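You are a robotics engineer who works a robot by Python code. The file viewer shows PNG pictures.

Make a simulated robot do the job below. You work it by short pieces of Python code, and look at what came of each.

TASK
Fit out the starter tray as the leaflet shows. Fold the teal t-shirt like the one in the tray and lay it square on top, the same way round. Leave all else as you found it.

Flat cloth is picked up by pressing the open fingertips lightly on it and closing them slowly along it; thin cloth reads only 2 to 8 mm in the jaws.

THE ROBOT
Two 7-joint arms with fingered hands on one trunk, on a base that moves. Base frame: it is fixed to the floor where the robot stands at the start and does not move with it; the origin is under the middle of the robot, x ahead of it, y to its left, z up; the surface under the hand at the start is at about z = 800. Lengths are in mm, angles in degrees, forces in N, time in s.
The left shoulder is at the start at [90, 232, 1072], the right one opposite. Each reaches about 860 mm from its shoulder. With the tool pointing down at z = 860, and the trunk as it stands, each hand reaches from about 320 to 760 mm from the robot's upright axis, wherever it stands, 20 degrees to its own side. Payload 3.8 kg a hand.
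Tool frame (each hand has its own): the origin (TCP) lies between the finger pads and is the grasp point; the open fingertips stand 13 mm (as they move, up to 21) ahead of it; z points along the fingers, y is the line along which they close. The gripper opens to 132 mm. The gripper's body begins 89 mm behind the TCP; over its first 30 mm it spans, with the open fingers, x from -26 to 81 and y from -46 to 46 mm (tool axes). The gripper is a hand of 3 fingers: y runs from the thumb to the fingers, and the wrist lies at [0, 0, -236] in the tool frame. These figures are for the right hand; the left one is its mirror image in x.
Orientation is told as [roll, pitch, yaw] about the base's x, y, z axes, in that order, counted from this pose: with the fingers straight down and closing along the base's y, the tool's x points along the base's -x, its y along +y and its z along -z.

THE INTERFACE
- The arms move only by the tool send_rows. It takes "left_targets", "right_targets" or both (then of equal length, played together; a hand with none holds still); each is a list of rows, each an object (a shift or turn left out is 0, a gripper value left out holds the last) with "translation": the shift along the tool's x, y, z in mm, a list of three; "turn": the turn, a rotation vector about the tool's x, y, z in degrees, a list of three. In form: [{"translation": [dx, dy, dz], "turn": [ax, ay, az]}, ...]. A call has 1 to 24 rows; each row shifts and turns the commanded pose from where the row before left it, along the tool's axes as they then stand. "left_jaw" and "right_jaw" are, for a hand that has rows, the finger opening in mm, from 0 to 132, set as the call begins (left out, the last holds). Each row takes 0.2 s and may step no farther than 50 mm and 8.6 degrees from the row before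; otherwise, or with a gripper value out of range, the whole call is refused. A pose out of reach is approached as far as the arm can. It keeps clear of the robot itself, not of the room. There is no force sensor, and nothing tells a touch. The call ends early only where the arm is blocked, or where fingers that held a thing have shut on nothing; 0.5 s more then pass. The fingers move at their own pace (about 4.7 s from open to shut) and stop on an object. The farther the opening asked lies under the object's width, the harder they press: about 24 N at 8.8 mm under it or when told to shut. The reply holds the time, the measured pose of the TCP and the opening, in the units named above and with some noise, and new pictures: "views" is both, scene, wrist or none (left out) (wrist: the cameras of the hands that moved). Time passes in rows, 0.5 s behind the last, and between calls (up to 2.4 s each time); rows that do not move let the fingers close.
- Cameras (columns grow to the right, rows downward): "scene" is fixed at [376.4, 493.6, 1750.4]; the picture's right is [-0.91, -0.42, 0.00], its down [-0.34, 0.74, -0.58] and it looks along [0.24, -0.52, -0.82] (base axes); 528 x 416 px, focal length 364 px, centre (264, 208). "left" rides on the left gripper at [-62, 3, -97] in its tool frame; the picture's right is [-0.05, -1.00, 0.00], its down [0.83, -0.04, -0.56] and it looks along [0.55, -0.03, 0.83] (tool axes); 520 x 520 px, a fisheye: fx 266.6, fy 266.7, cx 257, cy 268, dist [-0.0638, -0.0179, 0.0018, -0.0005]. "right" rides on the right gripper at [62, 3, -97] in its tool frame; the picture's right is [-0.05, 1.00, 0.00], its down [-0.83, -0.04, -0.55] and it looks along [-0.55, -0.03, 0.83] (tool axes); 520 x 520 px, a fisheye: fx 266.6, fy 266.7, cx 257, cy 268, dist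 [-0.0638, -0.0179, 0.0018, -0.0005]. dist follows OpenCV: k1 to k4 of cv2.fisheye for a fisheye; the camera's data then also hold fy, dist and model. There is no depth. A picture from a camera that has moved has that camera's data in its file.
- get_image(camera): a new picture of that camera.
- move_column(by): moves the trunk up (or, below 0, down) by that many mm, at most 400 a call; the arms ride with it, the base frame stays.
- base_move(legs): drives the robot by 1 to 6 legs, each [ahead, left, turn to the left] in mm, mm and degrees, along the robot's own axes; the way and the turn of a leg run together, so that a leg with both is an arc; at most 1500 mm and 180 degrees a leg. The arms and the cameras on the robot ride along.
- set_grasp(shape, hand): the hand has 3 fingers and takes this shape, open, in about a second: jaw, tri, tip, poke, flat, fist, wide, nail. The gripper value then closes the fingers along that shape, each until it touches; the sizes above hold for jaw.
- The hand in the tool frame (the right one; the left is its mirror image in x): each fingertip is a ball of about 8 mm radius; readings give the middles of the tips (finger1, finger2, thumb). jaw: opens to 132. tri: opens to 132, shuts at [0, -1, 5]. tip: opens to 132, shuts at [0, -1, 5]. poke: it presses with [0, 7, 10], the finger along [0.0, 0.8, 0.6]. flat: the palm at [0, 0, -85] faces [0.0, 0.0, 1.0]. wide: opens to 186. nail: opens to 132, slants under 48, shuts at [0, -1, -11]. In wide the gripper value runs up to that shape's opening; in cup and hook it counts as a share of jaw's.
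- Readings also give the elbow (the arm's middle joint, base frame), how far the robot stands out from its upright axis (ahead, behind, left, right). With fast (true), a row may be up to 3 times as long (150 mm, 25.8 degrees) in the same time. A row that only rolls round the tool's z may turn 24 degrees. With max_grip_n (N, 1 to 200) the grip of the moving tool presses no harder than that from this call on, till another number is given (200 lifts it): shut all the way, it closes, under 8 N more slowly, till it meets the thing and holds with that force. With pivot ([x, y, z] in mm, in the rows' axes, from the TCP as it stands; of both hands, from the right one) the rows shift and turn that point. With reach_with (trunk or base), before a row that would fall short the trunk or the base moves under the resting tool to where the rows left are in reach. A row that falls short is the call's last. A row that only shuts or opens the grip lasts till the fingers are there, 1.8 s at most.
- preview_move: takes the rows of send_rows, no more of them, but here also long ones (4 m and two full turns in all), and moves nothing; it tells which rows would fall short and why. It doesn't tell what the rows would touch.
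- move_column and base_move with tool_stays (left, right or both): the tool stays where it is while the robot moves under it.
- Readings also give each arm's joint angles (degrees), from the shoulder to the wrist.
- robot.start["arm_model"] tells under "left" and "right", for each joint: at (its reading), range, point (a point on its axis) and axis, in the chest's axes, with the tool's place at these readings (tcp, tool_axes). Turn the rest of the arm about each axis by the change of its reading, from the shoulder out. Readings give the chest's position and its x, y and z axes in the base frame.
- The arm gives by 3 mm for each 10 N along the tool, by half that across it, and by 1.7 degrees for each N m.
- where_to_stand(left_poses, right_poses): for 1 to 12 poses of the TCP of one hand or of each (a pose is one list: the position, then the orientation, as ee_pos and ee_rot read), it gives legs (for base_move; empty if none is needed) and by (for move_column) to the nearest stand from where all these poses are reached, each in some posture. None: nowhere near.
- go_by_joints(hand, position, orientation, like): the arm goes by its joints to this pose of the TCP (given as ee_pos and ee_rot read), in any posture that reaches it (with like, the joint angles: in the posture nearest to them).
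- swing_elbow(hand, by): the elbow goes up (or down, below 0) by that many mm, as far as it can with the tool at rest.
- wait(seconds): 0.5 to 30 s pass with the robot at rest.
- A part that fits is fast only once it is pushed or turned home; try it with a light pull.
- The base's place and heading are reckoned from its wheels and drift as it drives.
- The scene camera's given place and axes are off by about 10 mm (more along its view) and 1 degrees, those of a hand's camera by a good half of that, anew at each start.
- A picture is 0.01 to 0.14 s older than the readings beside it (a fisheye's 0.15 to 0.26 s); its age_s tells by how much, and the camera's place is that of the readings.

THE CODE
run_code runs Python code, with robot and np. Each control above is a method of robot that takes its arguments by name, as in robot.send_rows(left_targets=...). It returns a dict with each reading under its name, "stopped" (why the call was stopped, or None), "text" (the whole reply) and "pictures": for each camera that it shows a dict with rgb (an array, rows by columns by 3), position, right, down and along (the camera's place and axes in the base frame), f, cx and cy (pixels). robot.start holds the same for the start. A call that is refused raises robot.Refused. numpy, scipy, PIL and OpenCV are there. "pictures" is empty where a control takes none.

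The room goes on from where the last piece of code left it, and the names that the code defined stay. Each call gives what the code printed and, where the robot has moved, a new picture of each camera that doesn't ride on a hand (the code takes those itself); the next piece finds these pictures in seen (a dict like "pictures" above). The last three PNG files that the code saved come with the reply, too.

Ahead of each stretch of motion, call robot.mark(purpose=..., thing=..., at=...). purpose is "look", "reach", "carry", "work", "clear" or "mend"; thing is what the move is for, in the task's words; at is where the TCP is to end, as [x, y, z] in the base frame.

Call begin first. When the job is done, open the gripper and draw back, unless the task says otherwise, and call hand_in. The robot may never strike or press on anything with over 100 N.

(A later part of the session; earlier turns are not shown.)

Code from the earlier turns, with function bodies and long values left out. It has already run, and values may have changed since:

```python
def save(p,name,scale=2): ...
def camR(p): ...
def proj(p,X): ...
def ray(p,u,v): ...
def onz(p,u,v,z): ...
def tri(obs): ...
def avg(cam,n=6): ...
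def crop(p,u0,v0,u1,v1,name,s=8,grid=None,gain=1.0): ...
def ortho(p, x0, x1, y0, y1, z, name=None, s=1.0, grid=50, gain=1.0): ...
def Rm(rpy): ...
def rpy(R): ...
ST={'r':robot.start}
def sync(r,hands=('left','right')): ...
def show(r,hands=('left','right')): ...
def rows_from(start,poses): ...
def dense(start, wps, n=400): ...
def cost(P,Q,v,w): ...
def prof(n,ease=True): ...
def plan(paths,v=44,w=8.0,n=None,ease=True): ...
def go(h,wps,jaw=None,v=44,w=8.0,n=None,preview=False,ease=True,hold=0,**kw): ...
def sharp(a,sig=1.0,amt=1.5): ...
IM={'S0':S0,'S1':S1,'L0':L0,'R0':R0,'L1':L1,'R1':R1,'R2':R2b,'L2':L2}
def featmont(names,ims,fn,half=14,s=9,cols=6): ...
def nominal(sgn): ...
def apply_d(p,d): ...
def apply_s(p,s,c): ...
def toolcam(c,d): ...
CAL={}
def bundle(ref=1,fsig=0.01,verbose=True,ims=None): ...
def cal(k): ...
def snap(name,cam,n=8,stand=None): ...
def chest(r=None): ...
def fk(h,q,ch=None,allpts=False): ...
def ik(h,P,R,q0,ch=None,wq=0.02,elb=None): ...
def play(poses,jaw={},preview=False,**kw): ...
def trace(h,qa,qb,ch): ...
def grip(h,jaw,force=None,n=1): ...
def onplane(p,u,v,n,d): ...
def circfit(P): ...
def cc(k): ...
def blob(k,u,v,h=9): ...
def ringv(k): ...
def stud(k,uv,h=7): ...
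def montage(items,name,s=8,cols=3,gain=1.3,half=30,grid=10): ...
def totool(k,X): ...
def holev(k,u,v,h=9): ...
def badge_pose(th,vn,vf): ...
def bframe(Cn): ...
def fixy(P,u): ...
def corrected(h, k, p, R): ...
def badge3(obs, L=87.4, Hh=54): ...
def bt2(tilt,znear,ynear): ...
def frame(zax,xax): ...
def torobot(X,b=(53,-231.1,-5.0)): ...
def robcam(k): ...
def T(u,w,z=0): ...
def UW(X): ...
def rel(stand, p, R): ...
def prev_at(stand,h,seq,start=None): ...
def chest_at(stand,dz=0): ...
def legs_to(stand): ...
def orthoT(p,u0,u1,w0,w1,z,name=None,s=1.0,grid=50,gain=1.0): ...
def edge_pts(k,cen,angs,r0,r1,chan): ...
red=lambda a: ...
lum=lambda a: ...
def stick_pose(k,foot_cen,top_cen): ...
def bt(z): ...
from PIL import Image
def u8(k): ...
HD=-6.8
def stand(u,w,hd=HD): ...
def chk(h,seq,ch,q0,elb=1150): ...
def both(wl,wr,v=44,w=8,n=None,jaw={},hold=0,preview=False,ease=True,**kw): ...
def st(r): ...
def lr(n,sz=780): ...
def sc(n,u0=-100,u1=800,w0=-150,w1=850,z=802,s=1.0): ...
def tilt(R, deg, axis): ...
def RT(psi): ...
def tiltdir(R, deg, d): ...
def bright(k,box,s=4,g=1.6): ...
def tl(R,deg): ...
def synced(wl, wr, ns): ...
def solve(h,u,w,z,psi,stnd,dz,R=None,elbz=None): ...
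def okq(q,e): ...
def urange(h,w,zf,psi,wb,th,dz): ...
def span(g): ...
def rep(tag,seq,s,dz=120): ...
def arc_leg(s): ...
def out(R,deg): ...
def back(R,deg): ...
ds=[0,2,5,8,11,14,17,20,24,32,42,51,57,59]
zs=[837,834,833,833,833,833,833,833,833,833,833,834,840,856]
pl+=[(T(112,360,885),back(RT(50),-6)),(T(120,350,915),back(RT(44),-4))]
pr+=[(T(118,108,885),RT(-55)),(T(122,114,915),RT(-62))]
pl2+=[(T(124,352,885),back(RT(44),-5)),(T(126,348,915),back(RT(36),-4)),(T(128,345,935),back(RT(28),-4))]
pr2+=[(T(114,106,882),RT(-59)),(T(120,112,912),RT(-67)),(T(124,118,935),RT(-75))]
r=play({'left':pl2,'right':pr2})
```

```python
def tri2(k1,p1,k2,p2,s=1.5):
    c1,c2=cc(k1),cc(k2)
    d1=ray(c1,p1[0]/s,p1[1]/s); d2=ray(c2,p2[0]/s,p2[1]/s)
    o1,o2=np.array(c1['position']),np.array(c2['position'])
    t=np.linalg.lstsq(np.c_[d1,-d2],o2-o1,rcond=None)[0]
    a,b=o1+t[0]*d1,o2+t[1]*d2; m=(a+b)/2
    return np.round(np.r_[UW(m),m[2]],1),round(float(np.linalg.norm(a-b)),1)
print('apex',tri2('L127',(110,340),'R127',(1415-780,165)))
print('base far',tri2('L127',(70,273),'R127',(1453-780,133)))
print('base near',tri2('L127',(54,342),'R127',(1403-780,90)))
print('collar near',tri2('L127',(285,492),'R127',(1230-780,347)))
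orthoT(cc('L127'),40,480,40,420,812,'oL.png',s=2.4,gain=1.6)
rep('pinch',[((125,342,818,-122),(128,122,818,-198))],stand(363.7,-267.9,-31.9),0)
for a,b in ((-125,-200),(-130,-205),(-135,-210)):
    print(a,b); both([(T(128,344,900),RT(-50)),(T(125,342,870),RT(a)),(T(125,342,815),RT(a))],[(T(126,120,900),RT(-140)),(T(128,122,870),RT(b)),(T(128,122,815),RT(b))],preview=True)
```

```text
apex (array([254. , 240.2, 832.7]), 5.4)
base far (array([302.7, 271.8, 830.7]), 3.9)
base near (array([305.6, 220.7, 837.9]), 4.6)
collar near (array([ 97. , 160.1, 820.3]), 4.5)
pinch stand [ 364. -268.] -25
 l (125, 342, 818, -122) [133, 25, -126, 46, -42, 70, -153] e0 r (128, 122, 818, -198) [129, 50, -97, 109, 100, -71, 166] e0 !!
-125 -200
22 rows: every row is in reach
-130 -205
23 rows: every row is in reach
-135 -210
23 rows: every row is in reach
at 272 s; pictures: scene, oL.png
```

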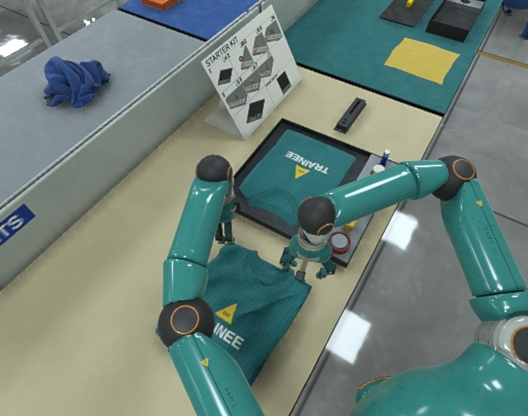

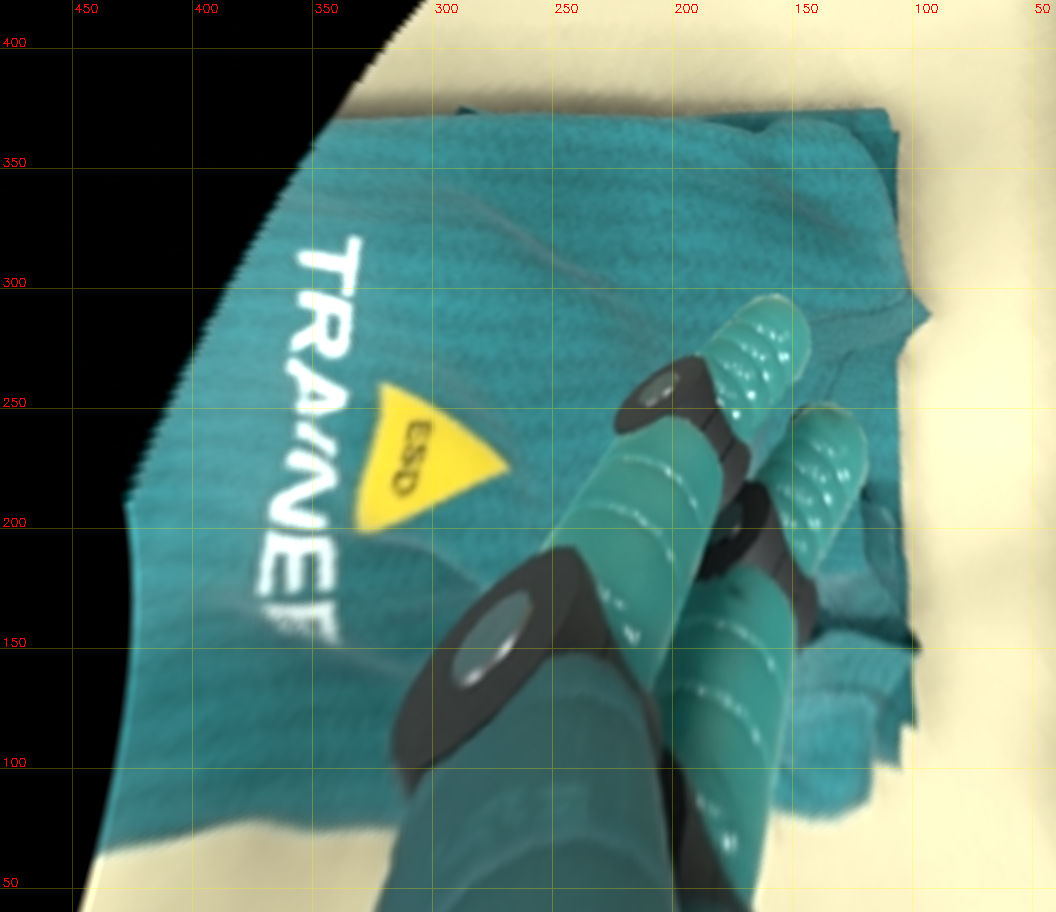

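```python
def ndir(psi): return np.array([np.cos(np.radians(psi)),-np.sin(np.radians(psi))])   # (u,w) of tool y
def gpose(c,psi,z,t,inw=0):
    n=ndir(psi); p=np.array(c)-inw*n
    return (T(p[0],p[1],z),tiltdir(RT(psi),t,-n))
cL,pL=(127,347),-130; cR,pR=(119.5,120),-205
print(ndir(pL),ndir(pR))
for t in (6,9,12):
    print(t); both([(T(128,344,900),RT(-50)),gpose(cL,pL,870,6),gpose(cL,pL,815,6),gpose(cL,pL,812,t,12)],[(T(126,120,900),RT(-140)),gpose(cR,pR,870,6),gpose(cR,pR,815,6),gpose(cR,pR,812,t,12)],preview=True)
```

```text
[-0.64278761  0.76604444] [-0.90630779 -0.42261826]
6
23 rows: every row is in reach
9
23 rows: every row is in reach
12
23 rows: left hand would fall short: row 22, 23 (row 22: joint 7 at its end (1 is at the shoulder); short by 5.0 mm and 0.0 degrees; the last pose is in reach with the trunk moved by -50.0 mm; with reach_with the robot looks for a place from which the rows are in reach)
at 272 s; pictures: scene
```

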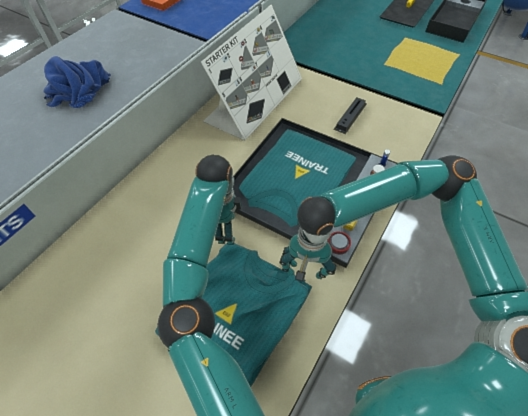

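```python
pL=-124; cL=(126,345.5)
robot.mark(purpose='reach',thing='teal t-shirt',at=[float(x) for x in T(126,345,818)])
wl=[(T(127,345,900),RT(-48)),gpose(cL,pL,858,6)]; wr=[(T(122,119,900),RT(-140)),gpose(cR,pR,858,6)]
r=both(wl,wr,v=40,w=8.4,ease=False,jaw={'left':56,'right':56},hold=1)
lr(128)
orthoT(cc('L128'),50,250,260,420,806,'oL.png',s=4.5,gain=1.6)
orthoT(cc('R128'),50,250,50,210,806,'oR.png',s=4.5,gain=1.6)
```

```text
t 276.8 stopped None base [ 363.7 -267.9] -31.9 chest z 1059.1
  left [125.4 345.5 858.6] [-6.0, -0.1, -130.8] dev [-0.6 -0.   0.6] open 55.8 [[-12.0, 37.0, 5.0], [12.4, 36.3, 5.1], [0.3, -37.2, 3.5]] q [ 122.   20.  -77.   25.  -84.   97. -158.]
  right [119.3 119.7 857.6] [-5.9, -0.2, 148.2] dev [-0.2 -0.3 -0.4] open 55.8 [[11.0, 35.3, 5.5], [-12.6, 35.2, 5.7], [-0.2, -37.6, 3.7]] q [128.  57. -92. 113. 104. -71. 170.]
at 277 s; pictures: scene, lr.png, oL.png, oR.png
```

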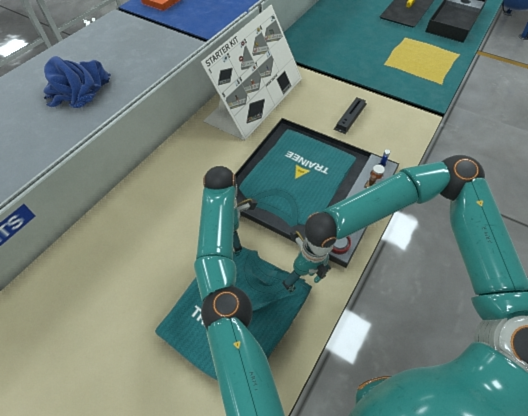

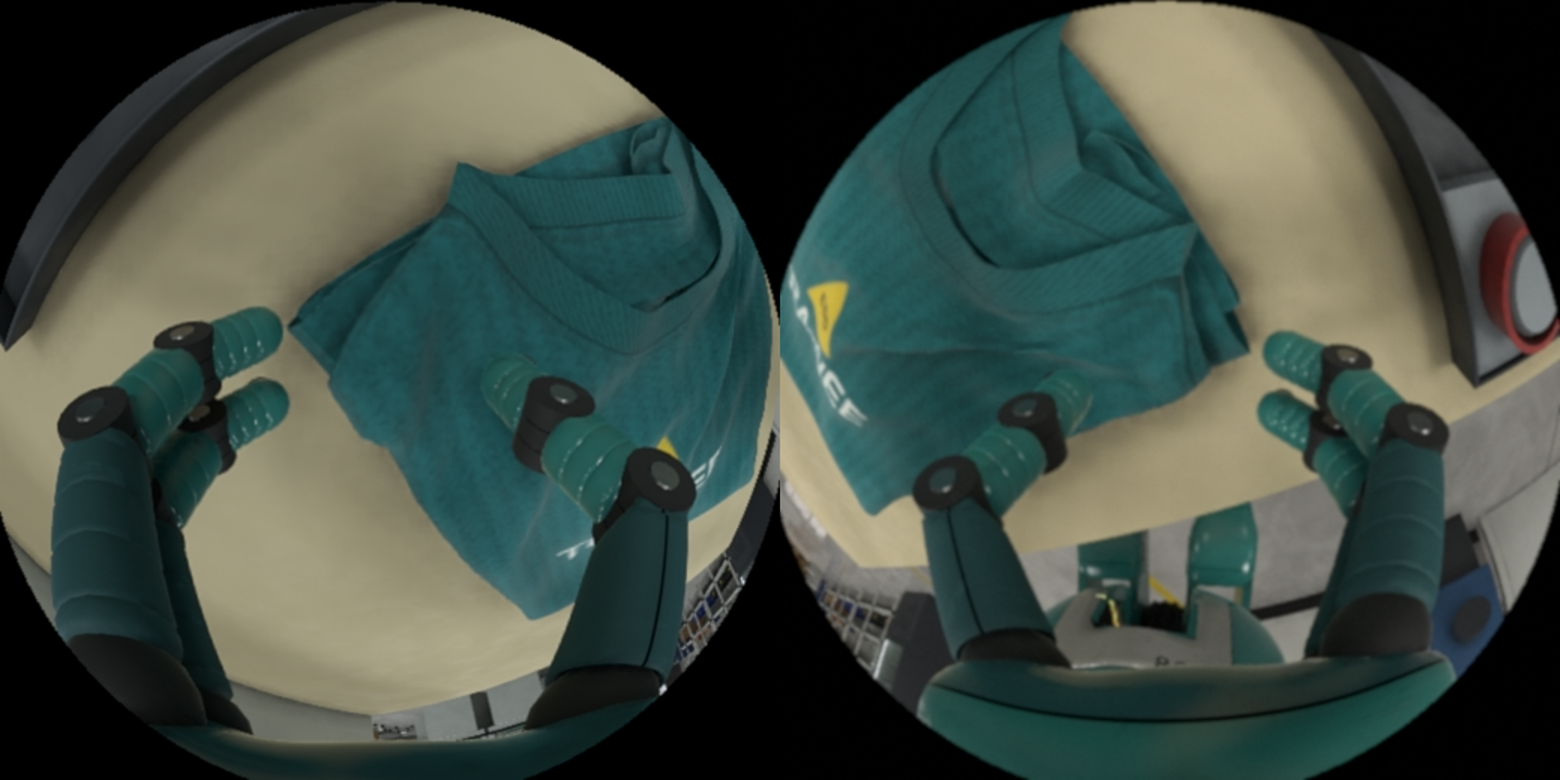

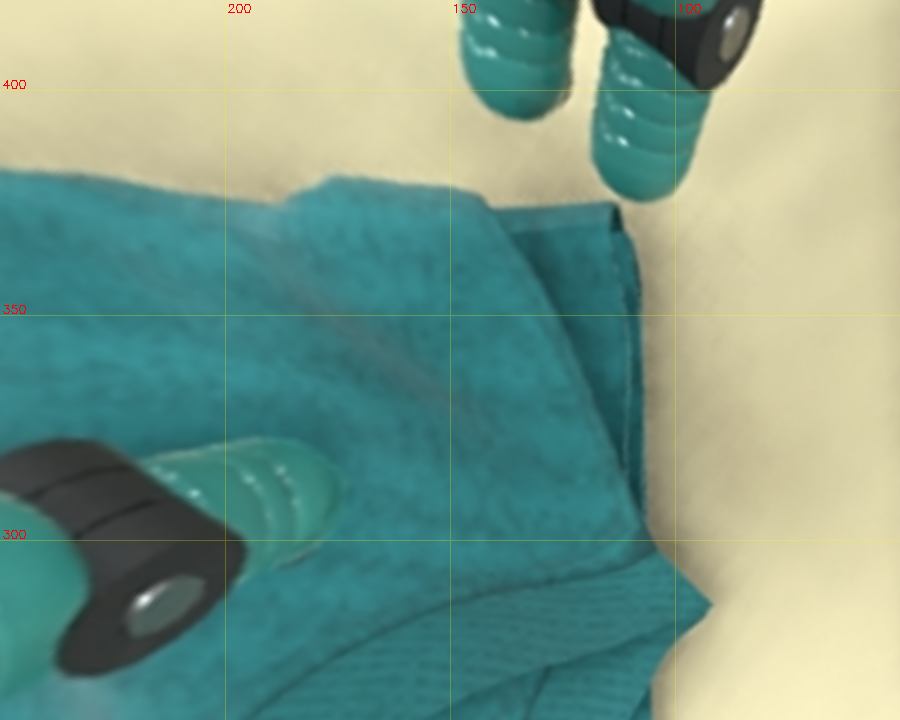

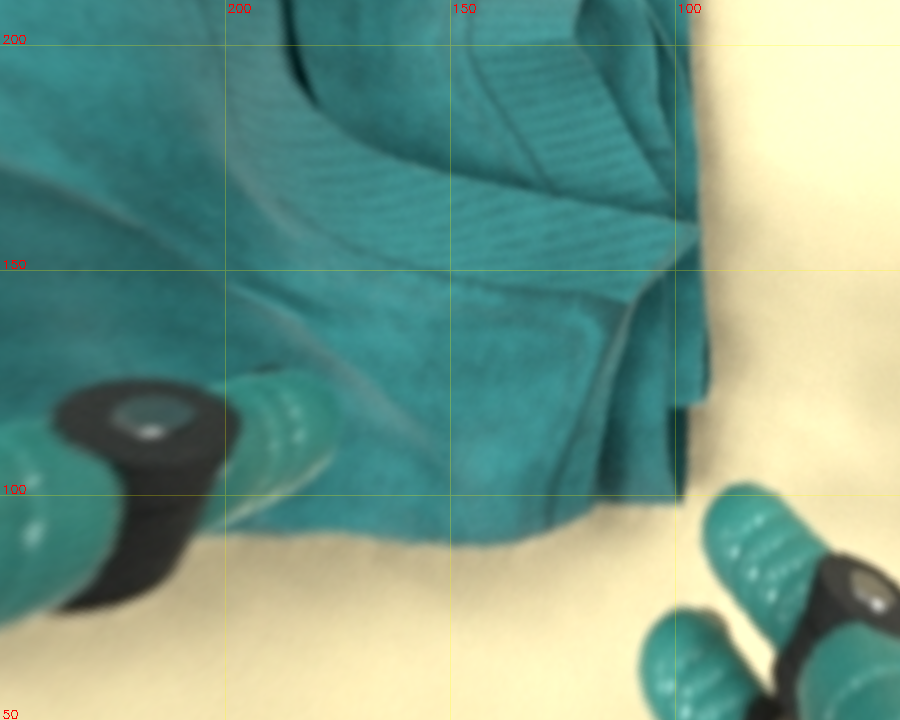

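```python
cL=(130,347); cR=(117.5,119)
zs=(844,832,823,818,815,815)
ps={'left':[gpose(cL,pL,z,6) for z in zs],'right':[gpose(cR,pR,z,6) for z in zs]}
play(ps,preview=True)
r=play(ps); st(r)
lr(129)
```

```text
6 rows: every row is in reach
t 278.3 stopped None base [ 363.7 -267.9] -31.9 chest z 1059.3
  left [129.6 347.  817.7] [-5.9, -0.1, -130.7] dev [-0.4 -0.   2.7] open 55.8 [[-12.0, 37.0, 5.0], [11.7, 35.4, 5.1], [0.3, -37.2, 3.5]] q [ 118.   21.  -78.   28.  -85.   93. -156.]
  right [117.5 119.2 817.5] [-6.1, 0.0, 148.3] dev [0.  0.2 2.5] open 55.8 [[11.0, 35.3, 5.5], [-11.9, 36.2, 4.8], [-0.2, -37.6, 3.7]] q [124.  56. -94. 113.  98. -67. 171.]
at 279 s; pictures: scene, lr.png
```

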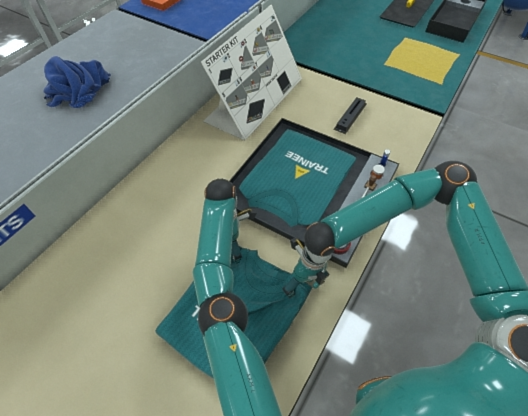

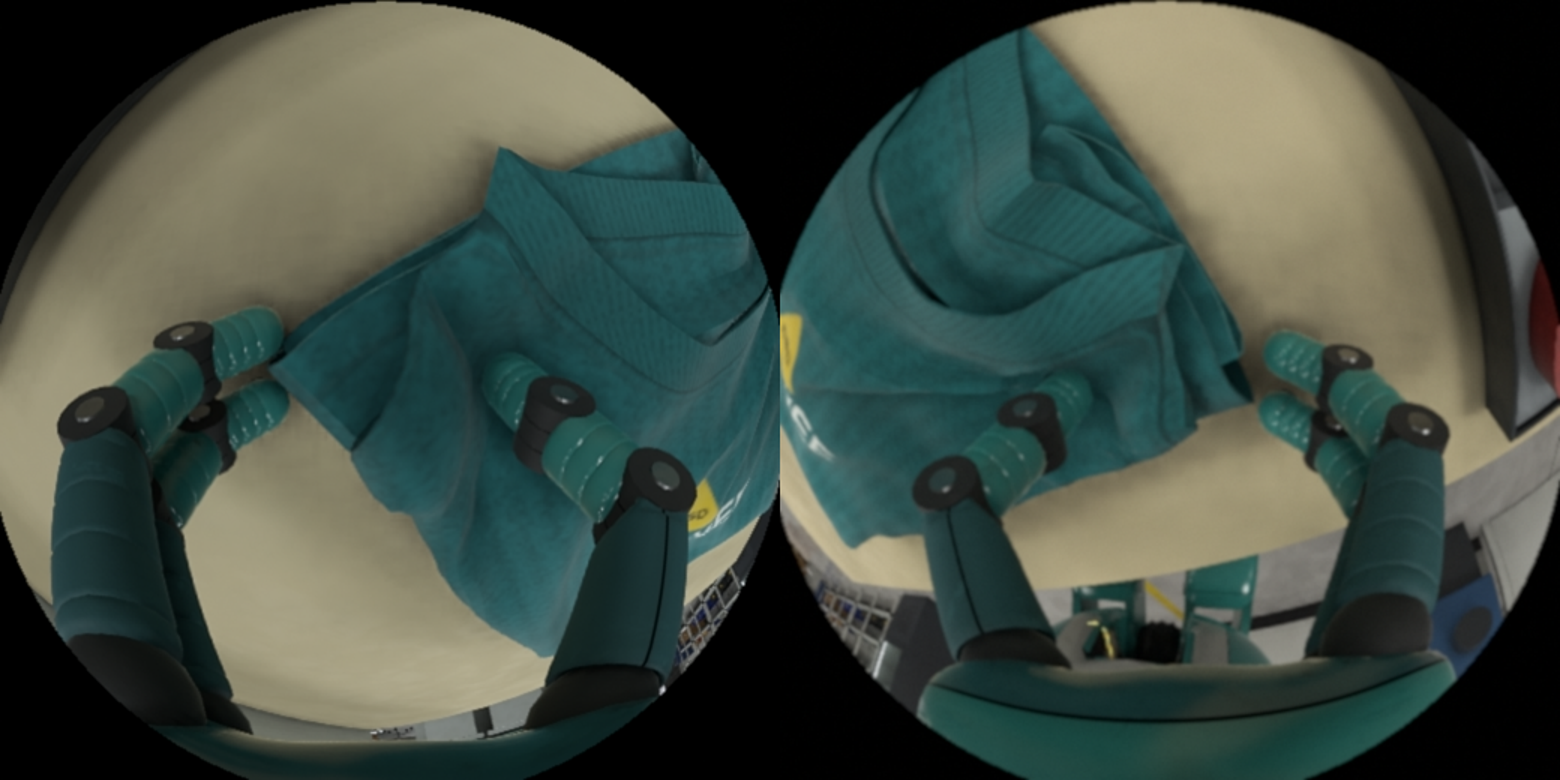

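```python
fr=np.r_[np.linspace(0.1,1,10),1,1]
ps={'left':[gpose(cL,pL,815-3.3*f,6+2*f,12*f) for f in fr],'right':[gpose(cR,pR,815-3.3*f,6+2*f,14*f) for f in fr]}
play(ps,preview=True)
r=play(ps,jaw={'left':0,'right':0}); st(r)
lr(130)
```

```text
12 rows: every row is in reach
t 282.0 stopped None base [ 363.8 -267.9] -31.9 chest z 1059.2
  left [136.9 336.4 815.3] [-7.9, 0.2, -130.8] dev [ 0.2 -0.7  3.6] open 12.3 [[-12.3, 3.8, 4.8], [11.5, 16.2, 2.1], [-0.5, -11.7, 1.8]] q [ 117.   23.  -78.   32.  -84.   95. -154.]
  right [132.2 125.7 815.9] [-8.6, 0.5, 148.2] dev [2.  0.8 4.2] open 10.8 [[12.6, -2.1, 2.8], [-12.3, -1.3, 2.7], [0.0, -19.8, 1.2]] q [123.  55. -93. 113.  97. -65. 172.]
at 283 s; pictures: scene, lr.png
```

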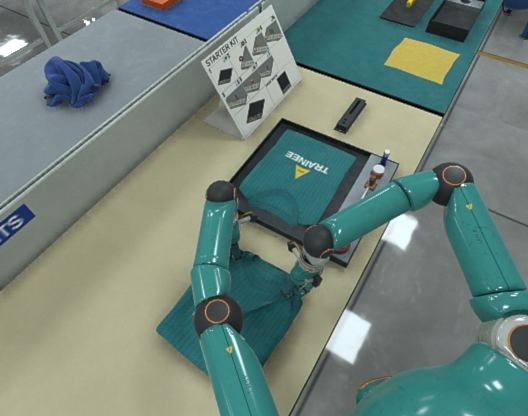

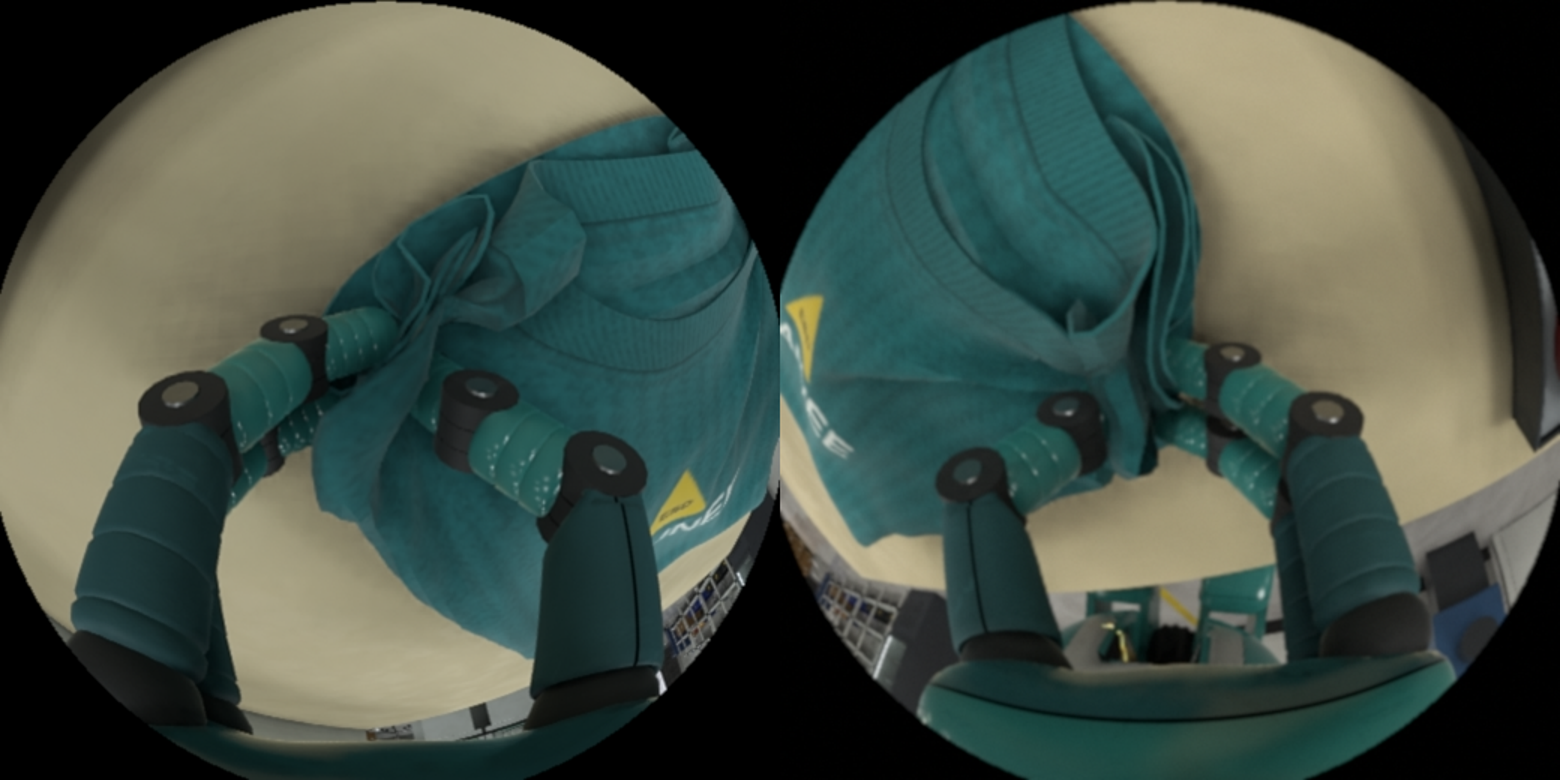

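```python
def bar(u,w,z,phi,half=104.5,lean=0,ld=(0,1),tin=0):
    e=np.array([np.sin(np.radians(phi)),np.cos(np.radians(phi))]); o=[]
    for sg,p0,k in ((1,-124,1),(-1,-205,11)):
        psi=p0+phi; n=ndir(psi); p=np.array([u,w])+sg*half*e+k*n
        R=RT(psi)
        if tin: R=tiltdir(R,tin,-n)
        if lean: R=tiltdir(R,lean,ld)
        o.append((p[0],p[1],z,psi,R))
    return o
def P(b): return (T(b[0],b[1],b[2]),b[4])
S5=stand(363.8,-267.9,-31.9); ah=(-0.42,0.9)
rep('lift',[bar(139.5,233.5,815,0,tin=8),bar(170,233,880,2,tin=4),bar(250,233,980,6,lean=4,ld=ah),bar(310,233,1060,10,lean=12,ld=ah)],S5,0)
rep('turn',[bar(310,233,1180,10,lean=12,ld=ah),bar(240,230,1185,50,lean=12,ld=ah),bar(190,215,1190,90,lean=12,ld=ah),bar(140,200,1190,140,lean=12,ld=ah),bar(80,170,1190,140,lean=12,ld=ah)],S5,120)
for ub,wb,th in ((-200,-190,12),(-190,-180,8),(-230,-190,18)):
    rep('lay',[bar(-200,318,1190,180,lean=12,ld=(0,1)),bar(-395,318,1125,180,lean=10,ld=(-0.5,0.85)),bar(-240,318,1000,180),bar(-93,318,840,180)],stand(ub,wb,HD+th),120)
```

```text
lift stand [ 364. -268.] -25
 l (138, 338, 815, -124) [130, 18, -136, 29, -27, 82, -164] e0 r (129, 124, 815, -205) [128, 55, -99, 112, 101, -62, 170] e0 !!
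 l (173, 338, 880, -122) [131, 38, -102, 55, -62, 85, -146] e0 r (156, 124, 880, -203) [133, 51, -92, 110, 107, -73, 171] e0 !!
 l (260, 337, 980, -118) [125, 59, -73, 80, -81, 99, -132] e0 r (228, 125, 980, -199) [151, 41, -93, 102, 120, -78, 171] e1 !!
 l (327, 336, 1060, -114) [122, 69, -55, 90, -85, 109, -128] e0 r (281, 127, 1060, -195) [160, 34, -88, 94, 121, -85, 171] e1 !!
turn stand [ 364. -268.] -25
 l (327, 336, 1180, -114) [111, 63, -50, 84, -90, 111, -132] e0 r (281, 127, 1180, -195) [144, 31, -76, 90, 113, -93, 171] e1 !!
 l (320, 298, 1185, -74) [111, 63, -48, 92, -87, 113, -84] e0 !! r (149, 167, 1185, -155) [121, 37, -52, 88, 92, -114, 118] e0 !!
 l (295, 215, 1190, -34) [115, 60, -48, 103, -80, 114, -26] e0 !! r (80, 224, 1190, -115) [119, 37, -50, 71, 83, -114, 59] e0 !!
 l (208, 119, 1190, 16) [122, 42, -50, 103, -79, 114, 42] e0 !! r (77, 290, 1190, -65) [122, 22, -40, 43, 62, -113, -9] e0 !!
 l (148, 89, 1190, 16) [125, 31, -52, 93, -83, 114, 43] e0 !! r (17, 260, 1190, -65) [119, 34, -45, 55, 72, -114, -7] e0 !!
lay stand [-200. -190.] 12
 l (-199, 212, 1190, 56) [125, 25, -49, 92, -85, 114, 51] e0 !! r (-190, 427, 1190, -25) [119, 42, -51, 64, 79, -114, -6] e0 !!
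 l (-394, 212, 1125, 56) [131, -5, -53, 59, -95, 102, 46] e0 r (-385, 427, 1125, -25) [110, 71, -62, 84, 91, -107, -15] e0
 l (-239, 212, 1000, 56) [124, 22, -80, 90, -77, 84, 48] e0 r (-230, 427, 1000, -25) [117, 51, -90, 72, 106, -84, -9] e0
 l (-92, 212, 840, 56) [122, 36, -113, 106, -83, 52, 43] e0 r (-83, 427, 840, -25) [119, 9, -144, 34, 159, -63, -25] e1
lay stand [-190. -180.] 8
 l (-199, 212, 1190, 56) [125, 28, -50, 96, -82, 114, 56] e0 !! r (-190, 427, 1190, -25) [119, 37, -50, 63, 78, -114, -8] e0 !!
 l (-394, 212, 1125, 56) [130, -2, -53, 64, -95, 103, 51] e0 r (-385, 427, 1125, -25) [111, 67, -63, 83, 90, -106, -16] e0
 l (-239, 212, 1000, 56) [123, 25, -80, 95, -77, 85, 54] e0 r (-230, 427, 1000, -25) [118, 47, -90, 71, 107, -84, -10] e0
 l (-92, 212, 840, 56) [121, 39, -113, 111, -87, 53, 50] e0 r (-83, 427, 840, -25) [119, 5, -144, 32, 159, -64, -26] e1
lay stand [-230. -190.] 18
 l (-199, 212, 1190, 56) [125, 23, -48, 90, -86, 114, 45] e0 !! r (-190, 427, 1190, -25) [118, 47, -53, 68, 82, -114, -1] e0 !!
 l (-394, 212, 1125, 56) [131, -5, -52, 61, -94, 102, 43] e0 r (-385, 427, 1125, -25) [108, 77, -61, 90, 93, -107, -10] e0
 l (-239, 212, 1000, 56) [124, 20, -80, 89, -77, 84, 43] e0 r (-230, 427, 1000, -25) [116, 57, -89, 77, 105, -85, -3] e0
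 l (-92, 212, 840, 56) [123, 33, -113, 102, -80, 52, 35] e0 r (-83, 427, 840, -25) [120, 14, -144, 41, 158, -60, -21] e0
at 283 s; pictures: none, as the robot has not moved
```

```python
def bar(u,w,z,phi,half=104.5,lean=0,ld=(0,1),tin=0,tw=(0,0)):
    e=np.array([np.sin(np.radians(phi)),np.cos(np.radians(phi))]); o=[]
    for sg,p0,k,t in ((1,-124,1,tw[0]),(-1,-205,11,tw[1])):
        psi=p0+phi+t; n=ndir(psi); p=np.array([u,w])+sg*half*e+k*n
        R=RT(psi)
        if tin: R=tiltdir(R,tin,-n)
        if lean: R=tiltdir(R,lean,ld)
        o.append((p[0],p[1],z,psi,R))
    return o
def barrows(bs,ns): return synced([P(b[0]) for b in bs],[P(b[1]) for b in bs],ns)
robot.mark(purpose='carry',thing='teal t-shirt',at=[float(x) for x in T(-93,212,842)])
ps=barrows([bar(140,233.5,828,-1,tin=7,tw=(1,3)),bar(150,233.5,860,0,tin=4,tw=(0,7)),bar(170,233.5,900,0,tin=1,tw=(0,12))],[2,2,2])
for h in ps: ps[h].append(ps[h][-1])
play(ps,preview=True)
r=play(ps); st(r)
lr(131)
```

```text
7 rows: every row is in reach
t 284.5 stopped None base [ 363.6 -267.9] -31.9 chest z 1059.5
  left [169.8 338.5 899.9] [-1.2, -0.2, -130.5] dev [ 0.3 -0.3 -0.1] open 8.4 [[-11.5, 4.7, 6.1], [12.2, 15.2, 1.8], [0.7, -9.9, 3.5]] q [ 121.   40.  -75.   60.  -84.   96. -142.]
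  right [159.4 126.3 899.9] [-1.0, -0.2, 159.9] dev [ 0.1 -0.2 -0.1] open 8.7 [[12.6, -2.1, 2.8], [-12.6, -2.1, 3.5], [0.0, -19.0, 1.3]] q [133.  49. -89. 107. 108. -79. 163.]
at 285 s; pictures: scene, lr.png
```

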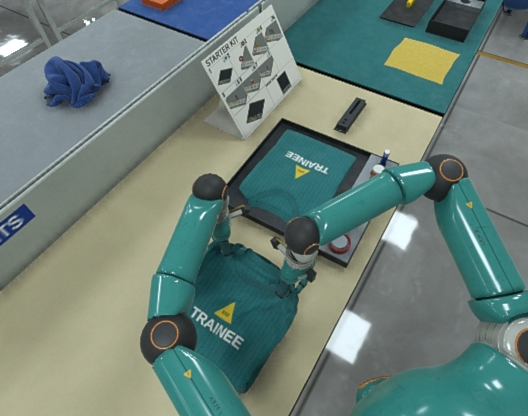

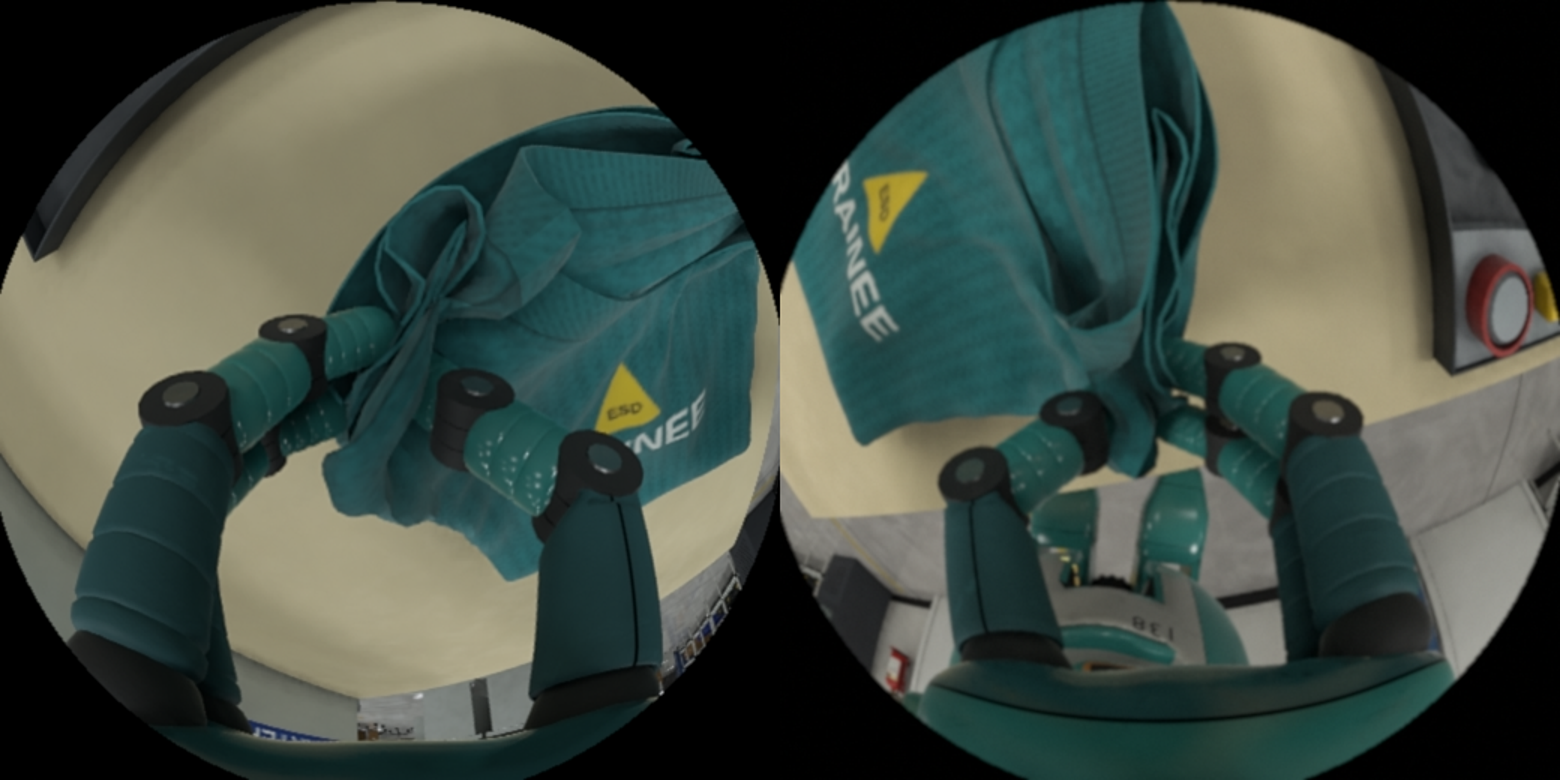

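```python
ps=barrows([bar(225,233.5,975,0,lean=7,ld=ah,tw=(0,19)),bar(300,233.5,1052,3,lean=16,ld=ah,tw=(0,24))],[4,4])
t=play(ps,preview=True)
if 'every row is in reach' in t['text']:
    r=play(ps); st(r)
    r=robot.move_column(by=118); ST['r']=r; sync(r); st(r); print(r['trunk travel left (down, up)'],r['stands out'])
lr(132)
```

```text
8 rows: every row is in reach
t 286.8 stopped None base [ 363.7 -268. ] -31.9 chest z 1060.7
  left [ 305.4  338.3 1051.7] [15.9, 1.6, -127.7] dev [ 0.5 -0.4 -0.3] open 7.8 [[-11.5, 4.7, 6.1], [12.2, 15.2, 1.8], [0.7, -9.9, 3.5]] q [ 128.   71.  -68.   94.  -84.   99. -132.]
  right [ 284.1  129.6 1052.4] [7.5, 14.3, 176.1] dev [0.6 0.  0.4] open 8.1 [[12.6, -2.1, 2.8], [-12.1, -2.4, 3.2], [0.0, -19.0, 1.3]] q [154.  32. -80.  98. 111. -90. 161.]
t 289.1 stopped None base [ 363.6 -267.8] -31.9 chest z 1180.8
  left [ 304.5  340.9 1166.5] [15.6, 1.4, -127.6] dev [0. 0. 0.] open 7.8 [[-11.5, 4.7, 6.1], [12.2, 15.2, 1.8], [0.7, -9.9, 3.5]] q [ 103.   56.  -61.   78.  -91.   99. -142.]
  right [ 282.9  132.3 1168.2] [7.3, 14.0, 175.9] dev [0. 0. 0.] open 7.5 [[12.2, -2.9, 3.2], [-11.9, -2.0, 4.3], [0.0, -19.0, 1.3]] q [ 121.   24.  -65.   88.   97. -100.  154.]
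[-478.0, 3.0] [620.0, 280.0, 460.0, 300.0]
at 291 s; pictures: scene, lr.png
```

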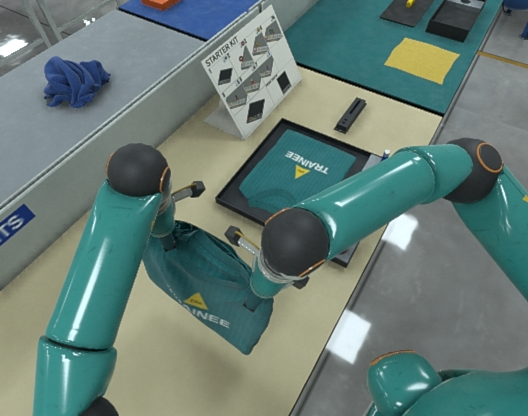

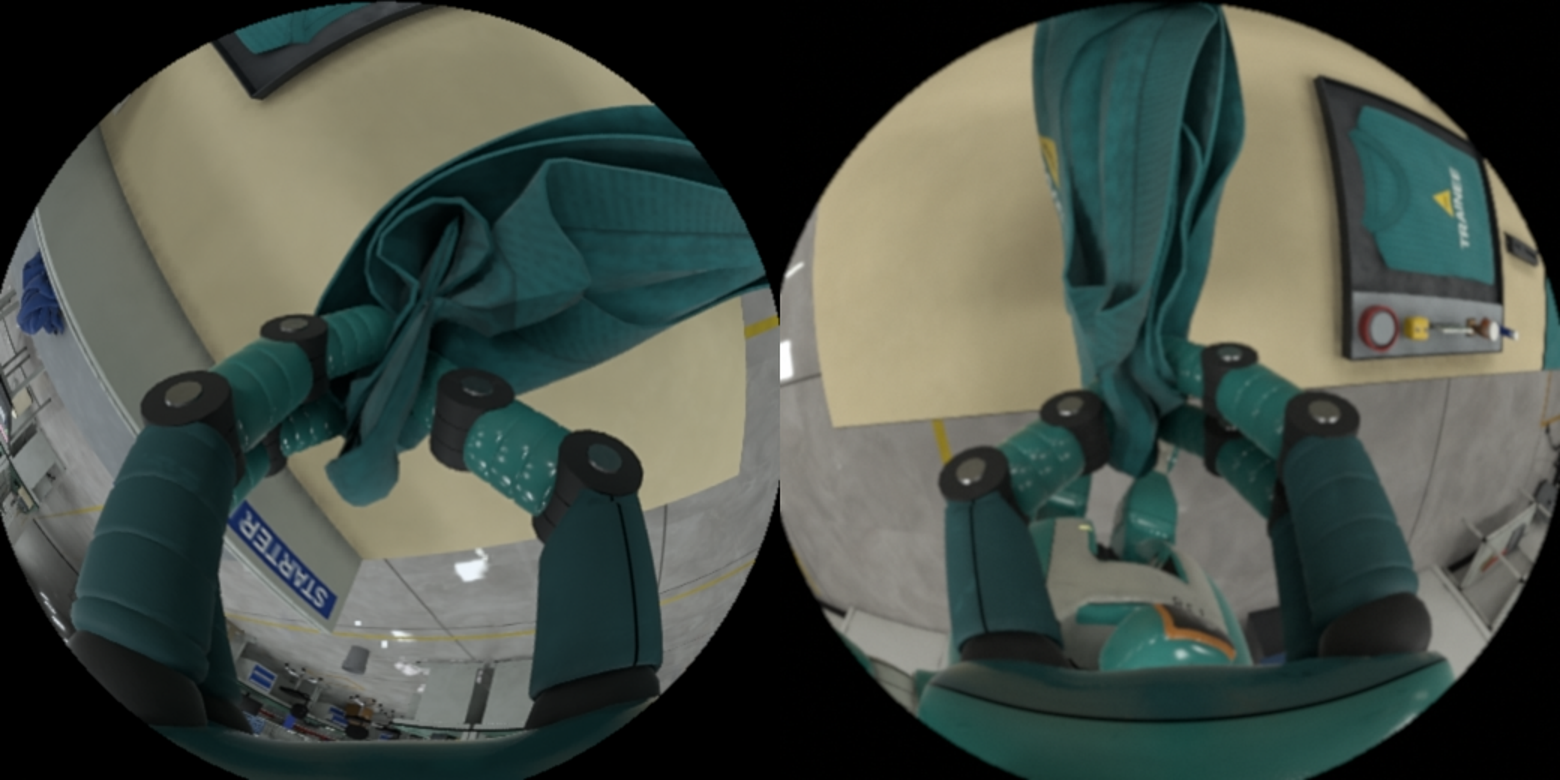

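```python
S6=stand(-205,-187,HD+15)
lg=legs_to(S6); print(lg)
def relpt(b,th,ahead,left):
    t=np.radians(th); return np.array([b[0]+ahead*np.sin(t)+left*np.cos(t), b[1]+ahead*np.cos(t)-left*np.sin(t)])
b=np.array([363.6,-267.8]); th=-25.1; N=10
for i in range(N+1):
    M=relpt(b,th,530,-60); phi=th+165; e=np.array([np.sin(np.radians(phi)),np.cos(np.radians(phi))])
    print(np.round(b),round(th),'M',np.round(M),'near',np.round(M+140*e),'far',np.round(M-140*e))
    b=relpt(b,th+lg[2]/N/2,lg[0]/N,lg[1]/N); th+=lg[2]/N
M=relpt([363.6,-267.8],-25.1,530,-60)
z=1172
bs=[bar(270,236,z,25,lean=17,ld=ah,tw=(0,20)),bar(215,228,z,60,lean=18,ld=ah,tw=(0,13)),bar(150,210,z,100,lean=18,ld=ah,tw=(0,6)),bar(M[0],M[1],z,140,lean=18,ld=ah)]
rep('turn',bs,S5,122)
ps=barrows(bs,[4,6,6,7]); play(ps,preview=True);
```

```text
[130.58225835570389, -559.3212358232146, 40.099999999999994]
[ 364. -268.] -25 M [ 84. 187.] near [175.  80.] far [ -6. 294.]
[ 307. -278.] -21 M [ 60. 195.] near [143.  82.] far [-22. 308.]
[ 250. -284.] -17 M [ 37. 205.] near [111.  87.] far [-37. 324.]
[ 192. -286.] -13 M [ 14. 217.] near [80. 94.] far [-52. 341.]
[ 135. -284.] -9 M [ -8. 230.] near [ 49. 103.] far [-65. 358.]
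[  78. -277.] -5 M [-28. 245.] near [ 20. 114.] far [-76. 377.]
[  21. -267.] -1 M [-48. 261.] near [ -9. 127.] far [-87. 396.]
[ -34. -253.] 3 M [-67. 279.] near [-38. 142.] far [-96. 416.]
[ -89. -236.] 7 M [-84. 298.] near [-64. 159.] far [-104.  436.]
[-142. -214.] 11 M [-100.  318.] near [-90. 178.] far [-110.  457.]
[-194. -189.] 15 M [-114.  339.] near [-114.  199.] far [-114.  479.]
turn stand [ 364. -268.] -25
 l (314, 331, 1172, -99) [111, 64, -52, 91, -91, 106, -112] e0 r (215, 145, 1172, -160) [121, 31, -51, 97, 89, -114, 136] e0 !!
 l (305, 281, 1172, -64) [110, 65, -50, 102, -89, 107, -67] e0 r (117, 183, 1172, -132) [117, 41, -51, 92, 84, -112, 92] e0
 l (253, 192, 1172, -24) [113, 53, -47, 109, -87, 113, -8] e0 !! r (45, 239, 1172, -99) [116, 42, -53, 76, 80, -107, 41] e0
 l (152, 106, 1172, 16) [121, 32, -51, 100, -90, 114, 44] e0 !! r (21, 276, 1172, -65) [118, 38, -53, 63, 75, -105, -2] e0
23 rows: every row is in reach
at 291 s; pictures: scene
```

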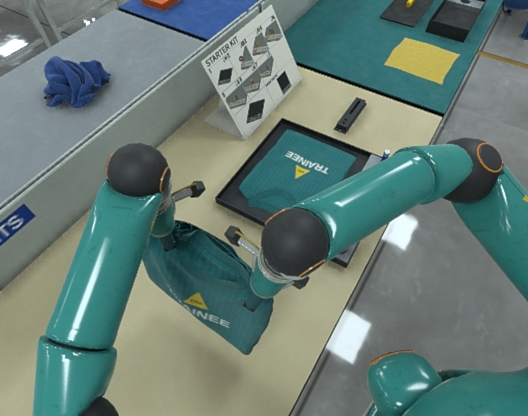

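```python
for h in ps: ps[h]=list(ps[h])+[ps[h][-1]]
r=play(ps); st(r)
lr(133); snap('S133','scene')
Image.fromarray(bright('S133',(150,150,400,380),4,1.3)).save('s.png')
```

```text
t 295.6 stopped None base [ 363.7 -268. ] -31.9 chest z 1180.8
  left [ 152.8  104.6 1173.3] [-12.1, -13.7, 10.9] dev [ 0.2 -1.7  1.3] open 6.6 [[-11.5, 4.7, 6.1], [12.5, 14.5, 2.6], [-0.6, -8.2, 3.3]] q [118.  35. -66.  95. -84.  99.  38.]
  right [  23.6  274.7 1175. ] [12.0, -14.0, -73.0] dev [ 1.7 -2.   3. ] open 6.3 [[12.1, -3.2, 2.7], [-11.9, -3.3, 4.1], [0.1, -18.7, 2.6]] q [112.  32. -68.  50.  86. -94.  -9.]
at 297 s; pictures: scene, lr.png, s.png
```

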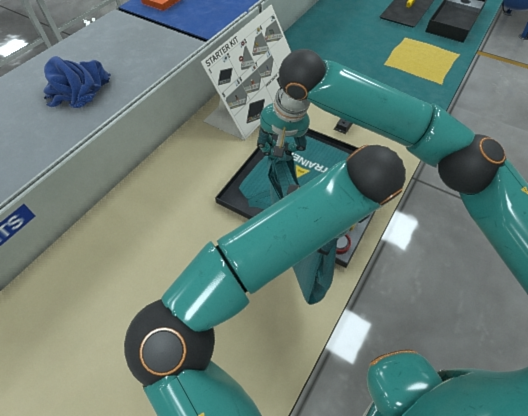

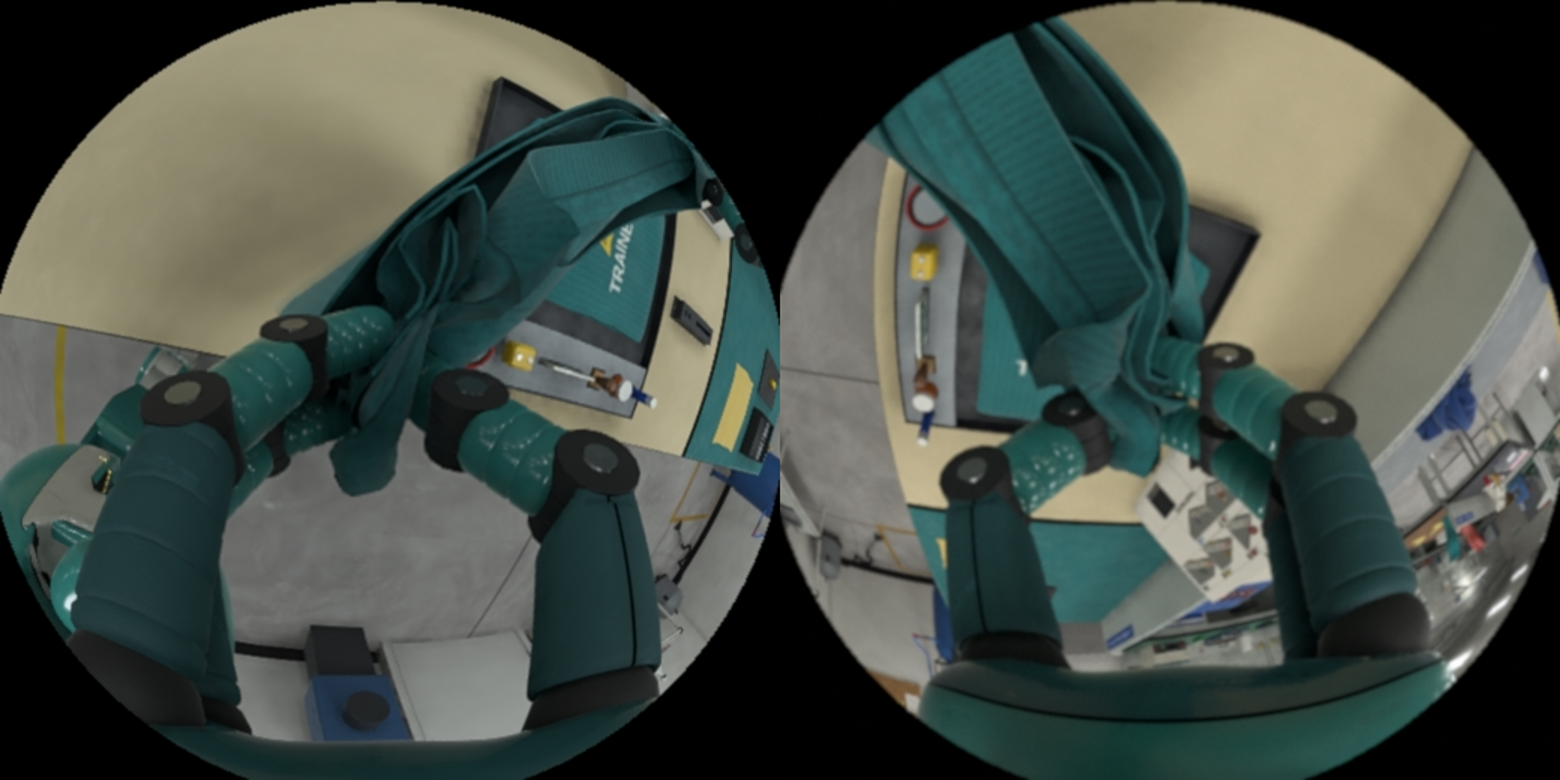

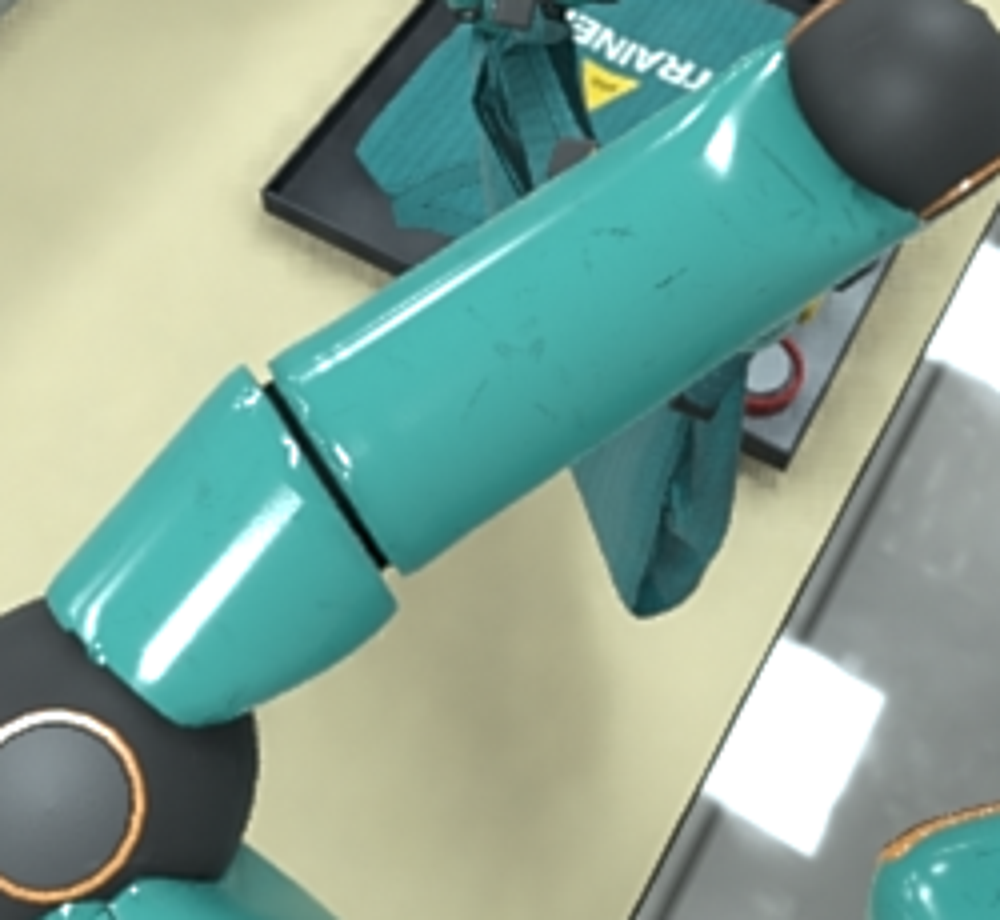

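```python
cs=apply_d(IM['S133'],CAL['c']['S'])
for z in (830,850,870,890):
    p=onz(cs,311,303.5,z); q=UW(p); e=np.array([np.sin(np.radians(140)),np.cos(np.radians(140))]); d=q-np.array([84+5,187])
    print(z,np.round(q),'along',round(d@e),'off',round(d@np.array([e[1],-e[0]])))
r=robot.base_move(legs=[legs_to(S6)]); ST['r']=r; sync(r); st(r)
lr(134); snap('S134','scene')
Image.fromarray(bright('S134',(180,60,430,290),4,1.3)).save('s.png')
```

```text
830 [152.  72.] along 128 off 26
850 [159.  70.] along 135 off 21
870 [167.  69.] along 141 off 17
890 [174.  67.] along 147 off 12
t 303.2 stopped None base [-194.4 -178.8] 8.1 chest z 1181.1
  left [-114.6  234.5 1173.6] [-12.2, -13.6, 50.9] dev [0. 0. 0.] open 5.7 [[-11.5, 4.7, 6.1], [12.2, 14.1, 2.4], [-0.6, -8.2, 3.3]] q [118.  35. -66.  95. -84.  99.  38.]
  right [-104.   447.8 1175. ] [12.1, -14.0, -32.9] dev [0. 0. 0.] open 6.0 [[12.1, -3.2, 2.7], [-11.9, -3.3, 4.1], [0.1, -18.7, 2.6]] q [112.  32. -68.  50.  86. -94.  -9.]
at 304 s; pictures: scene, lr.png, s.png
```

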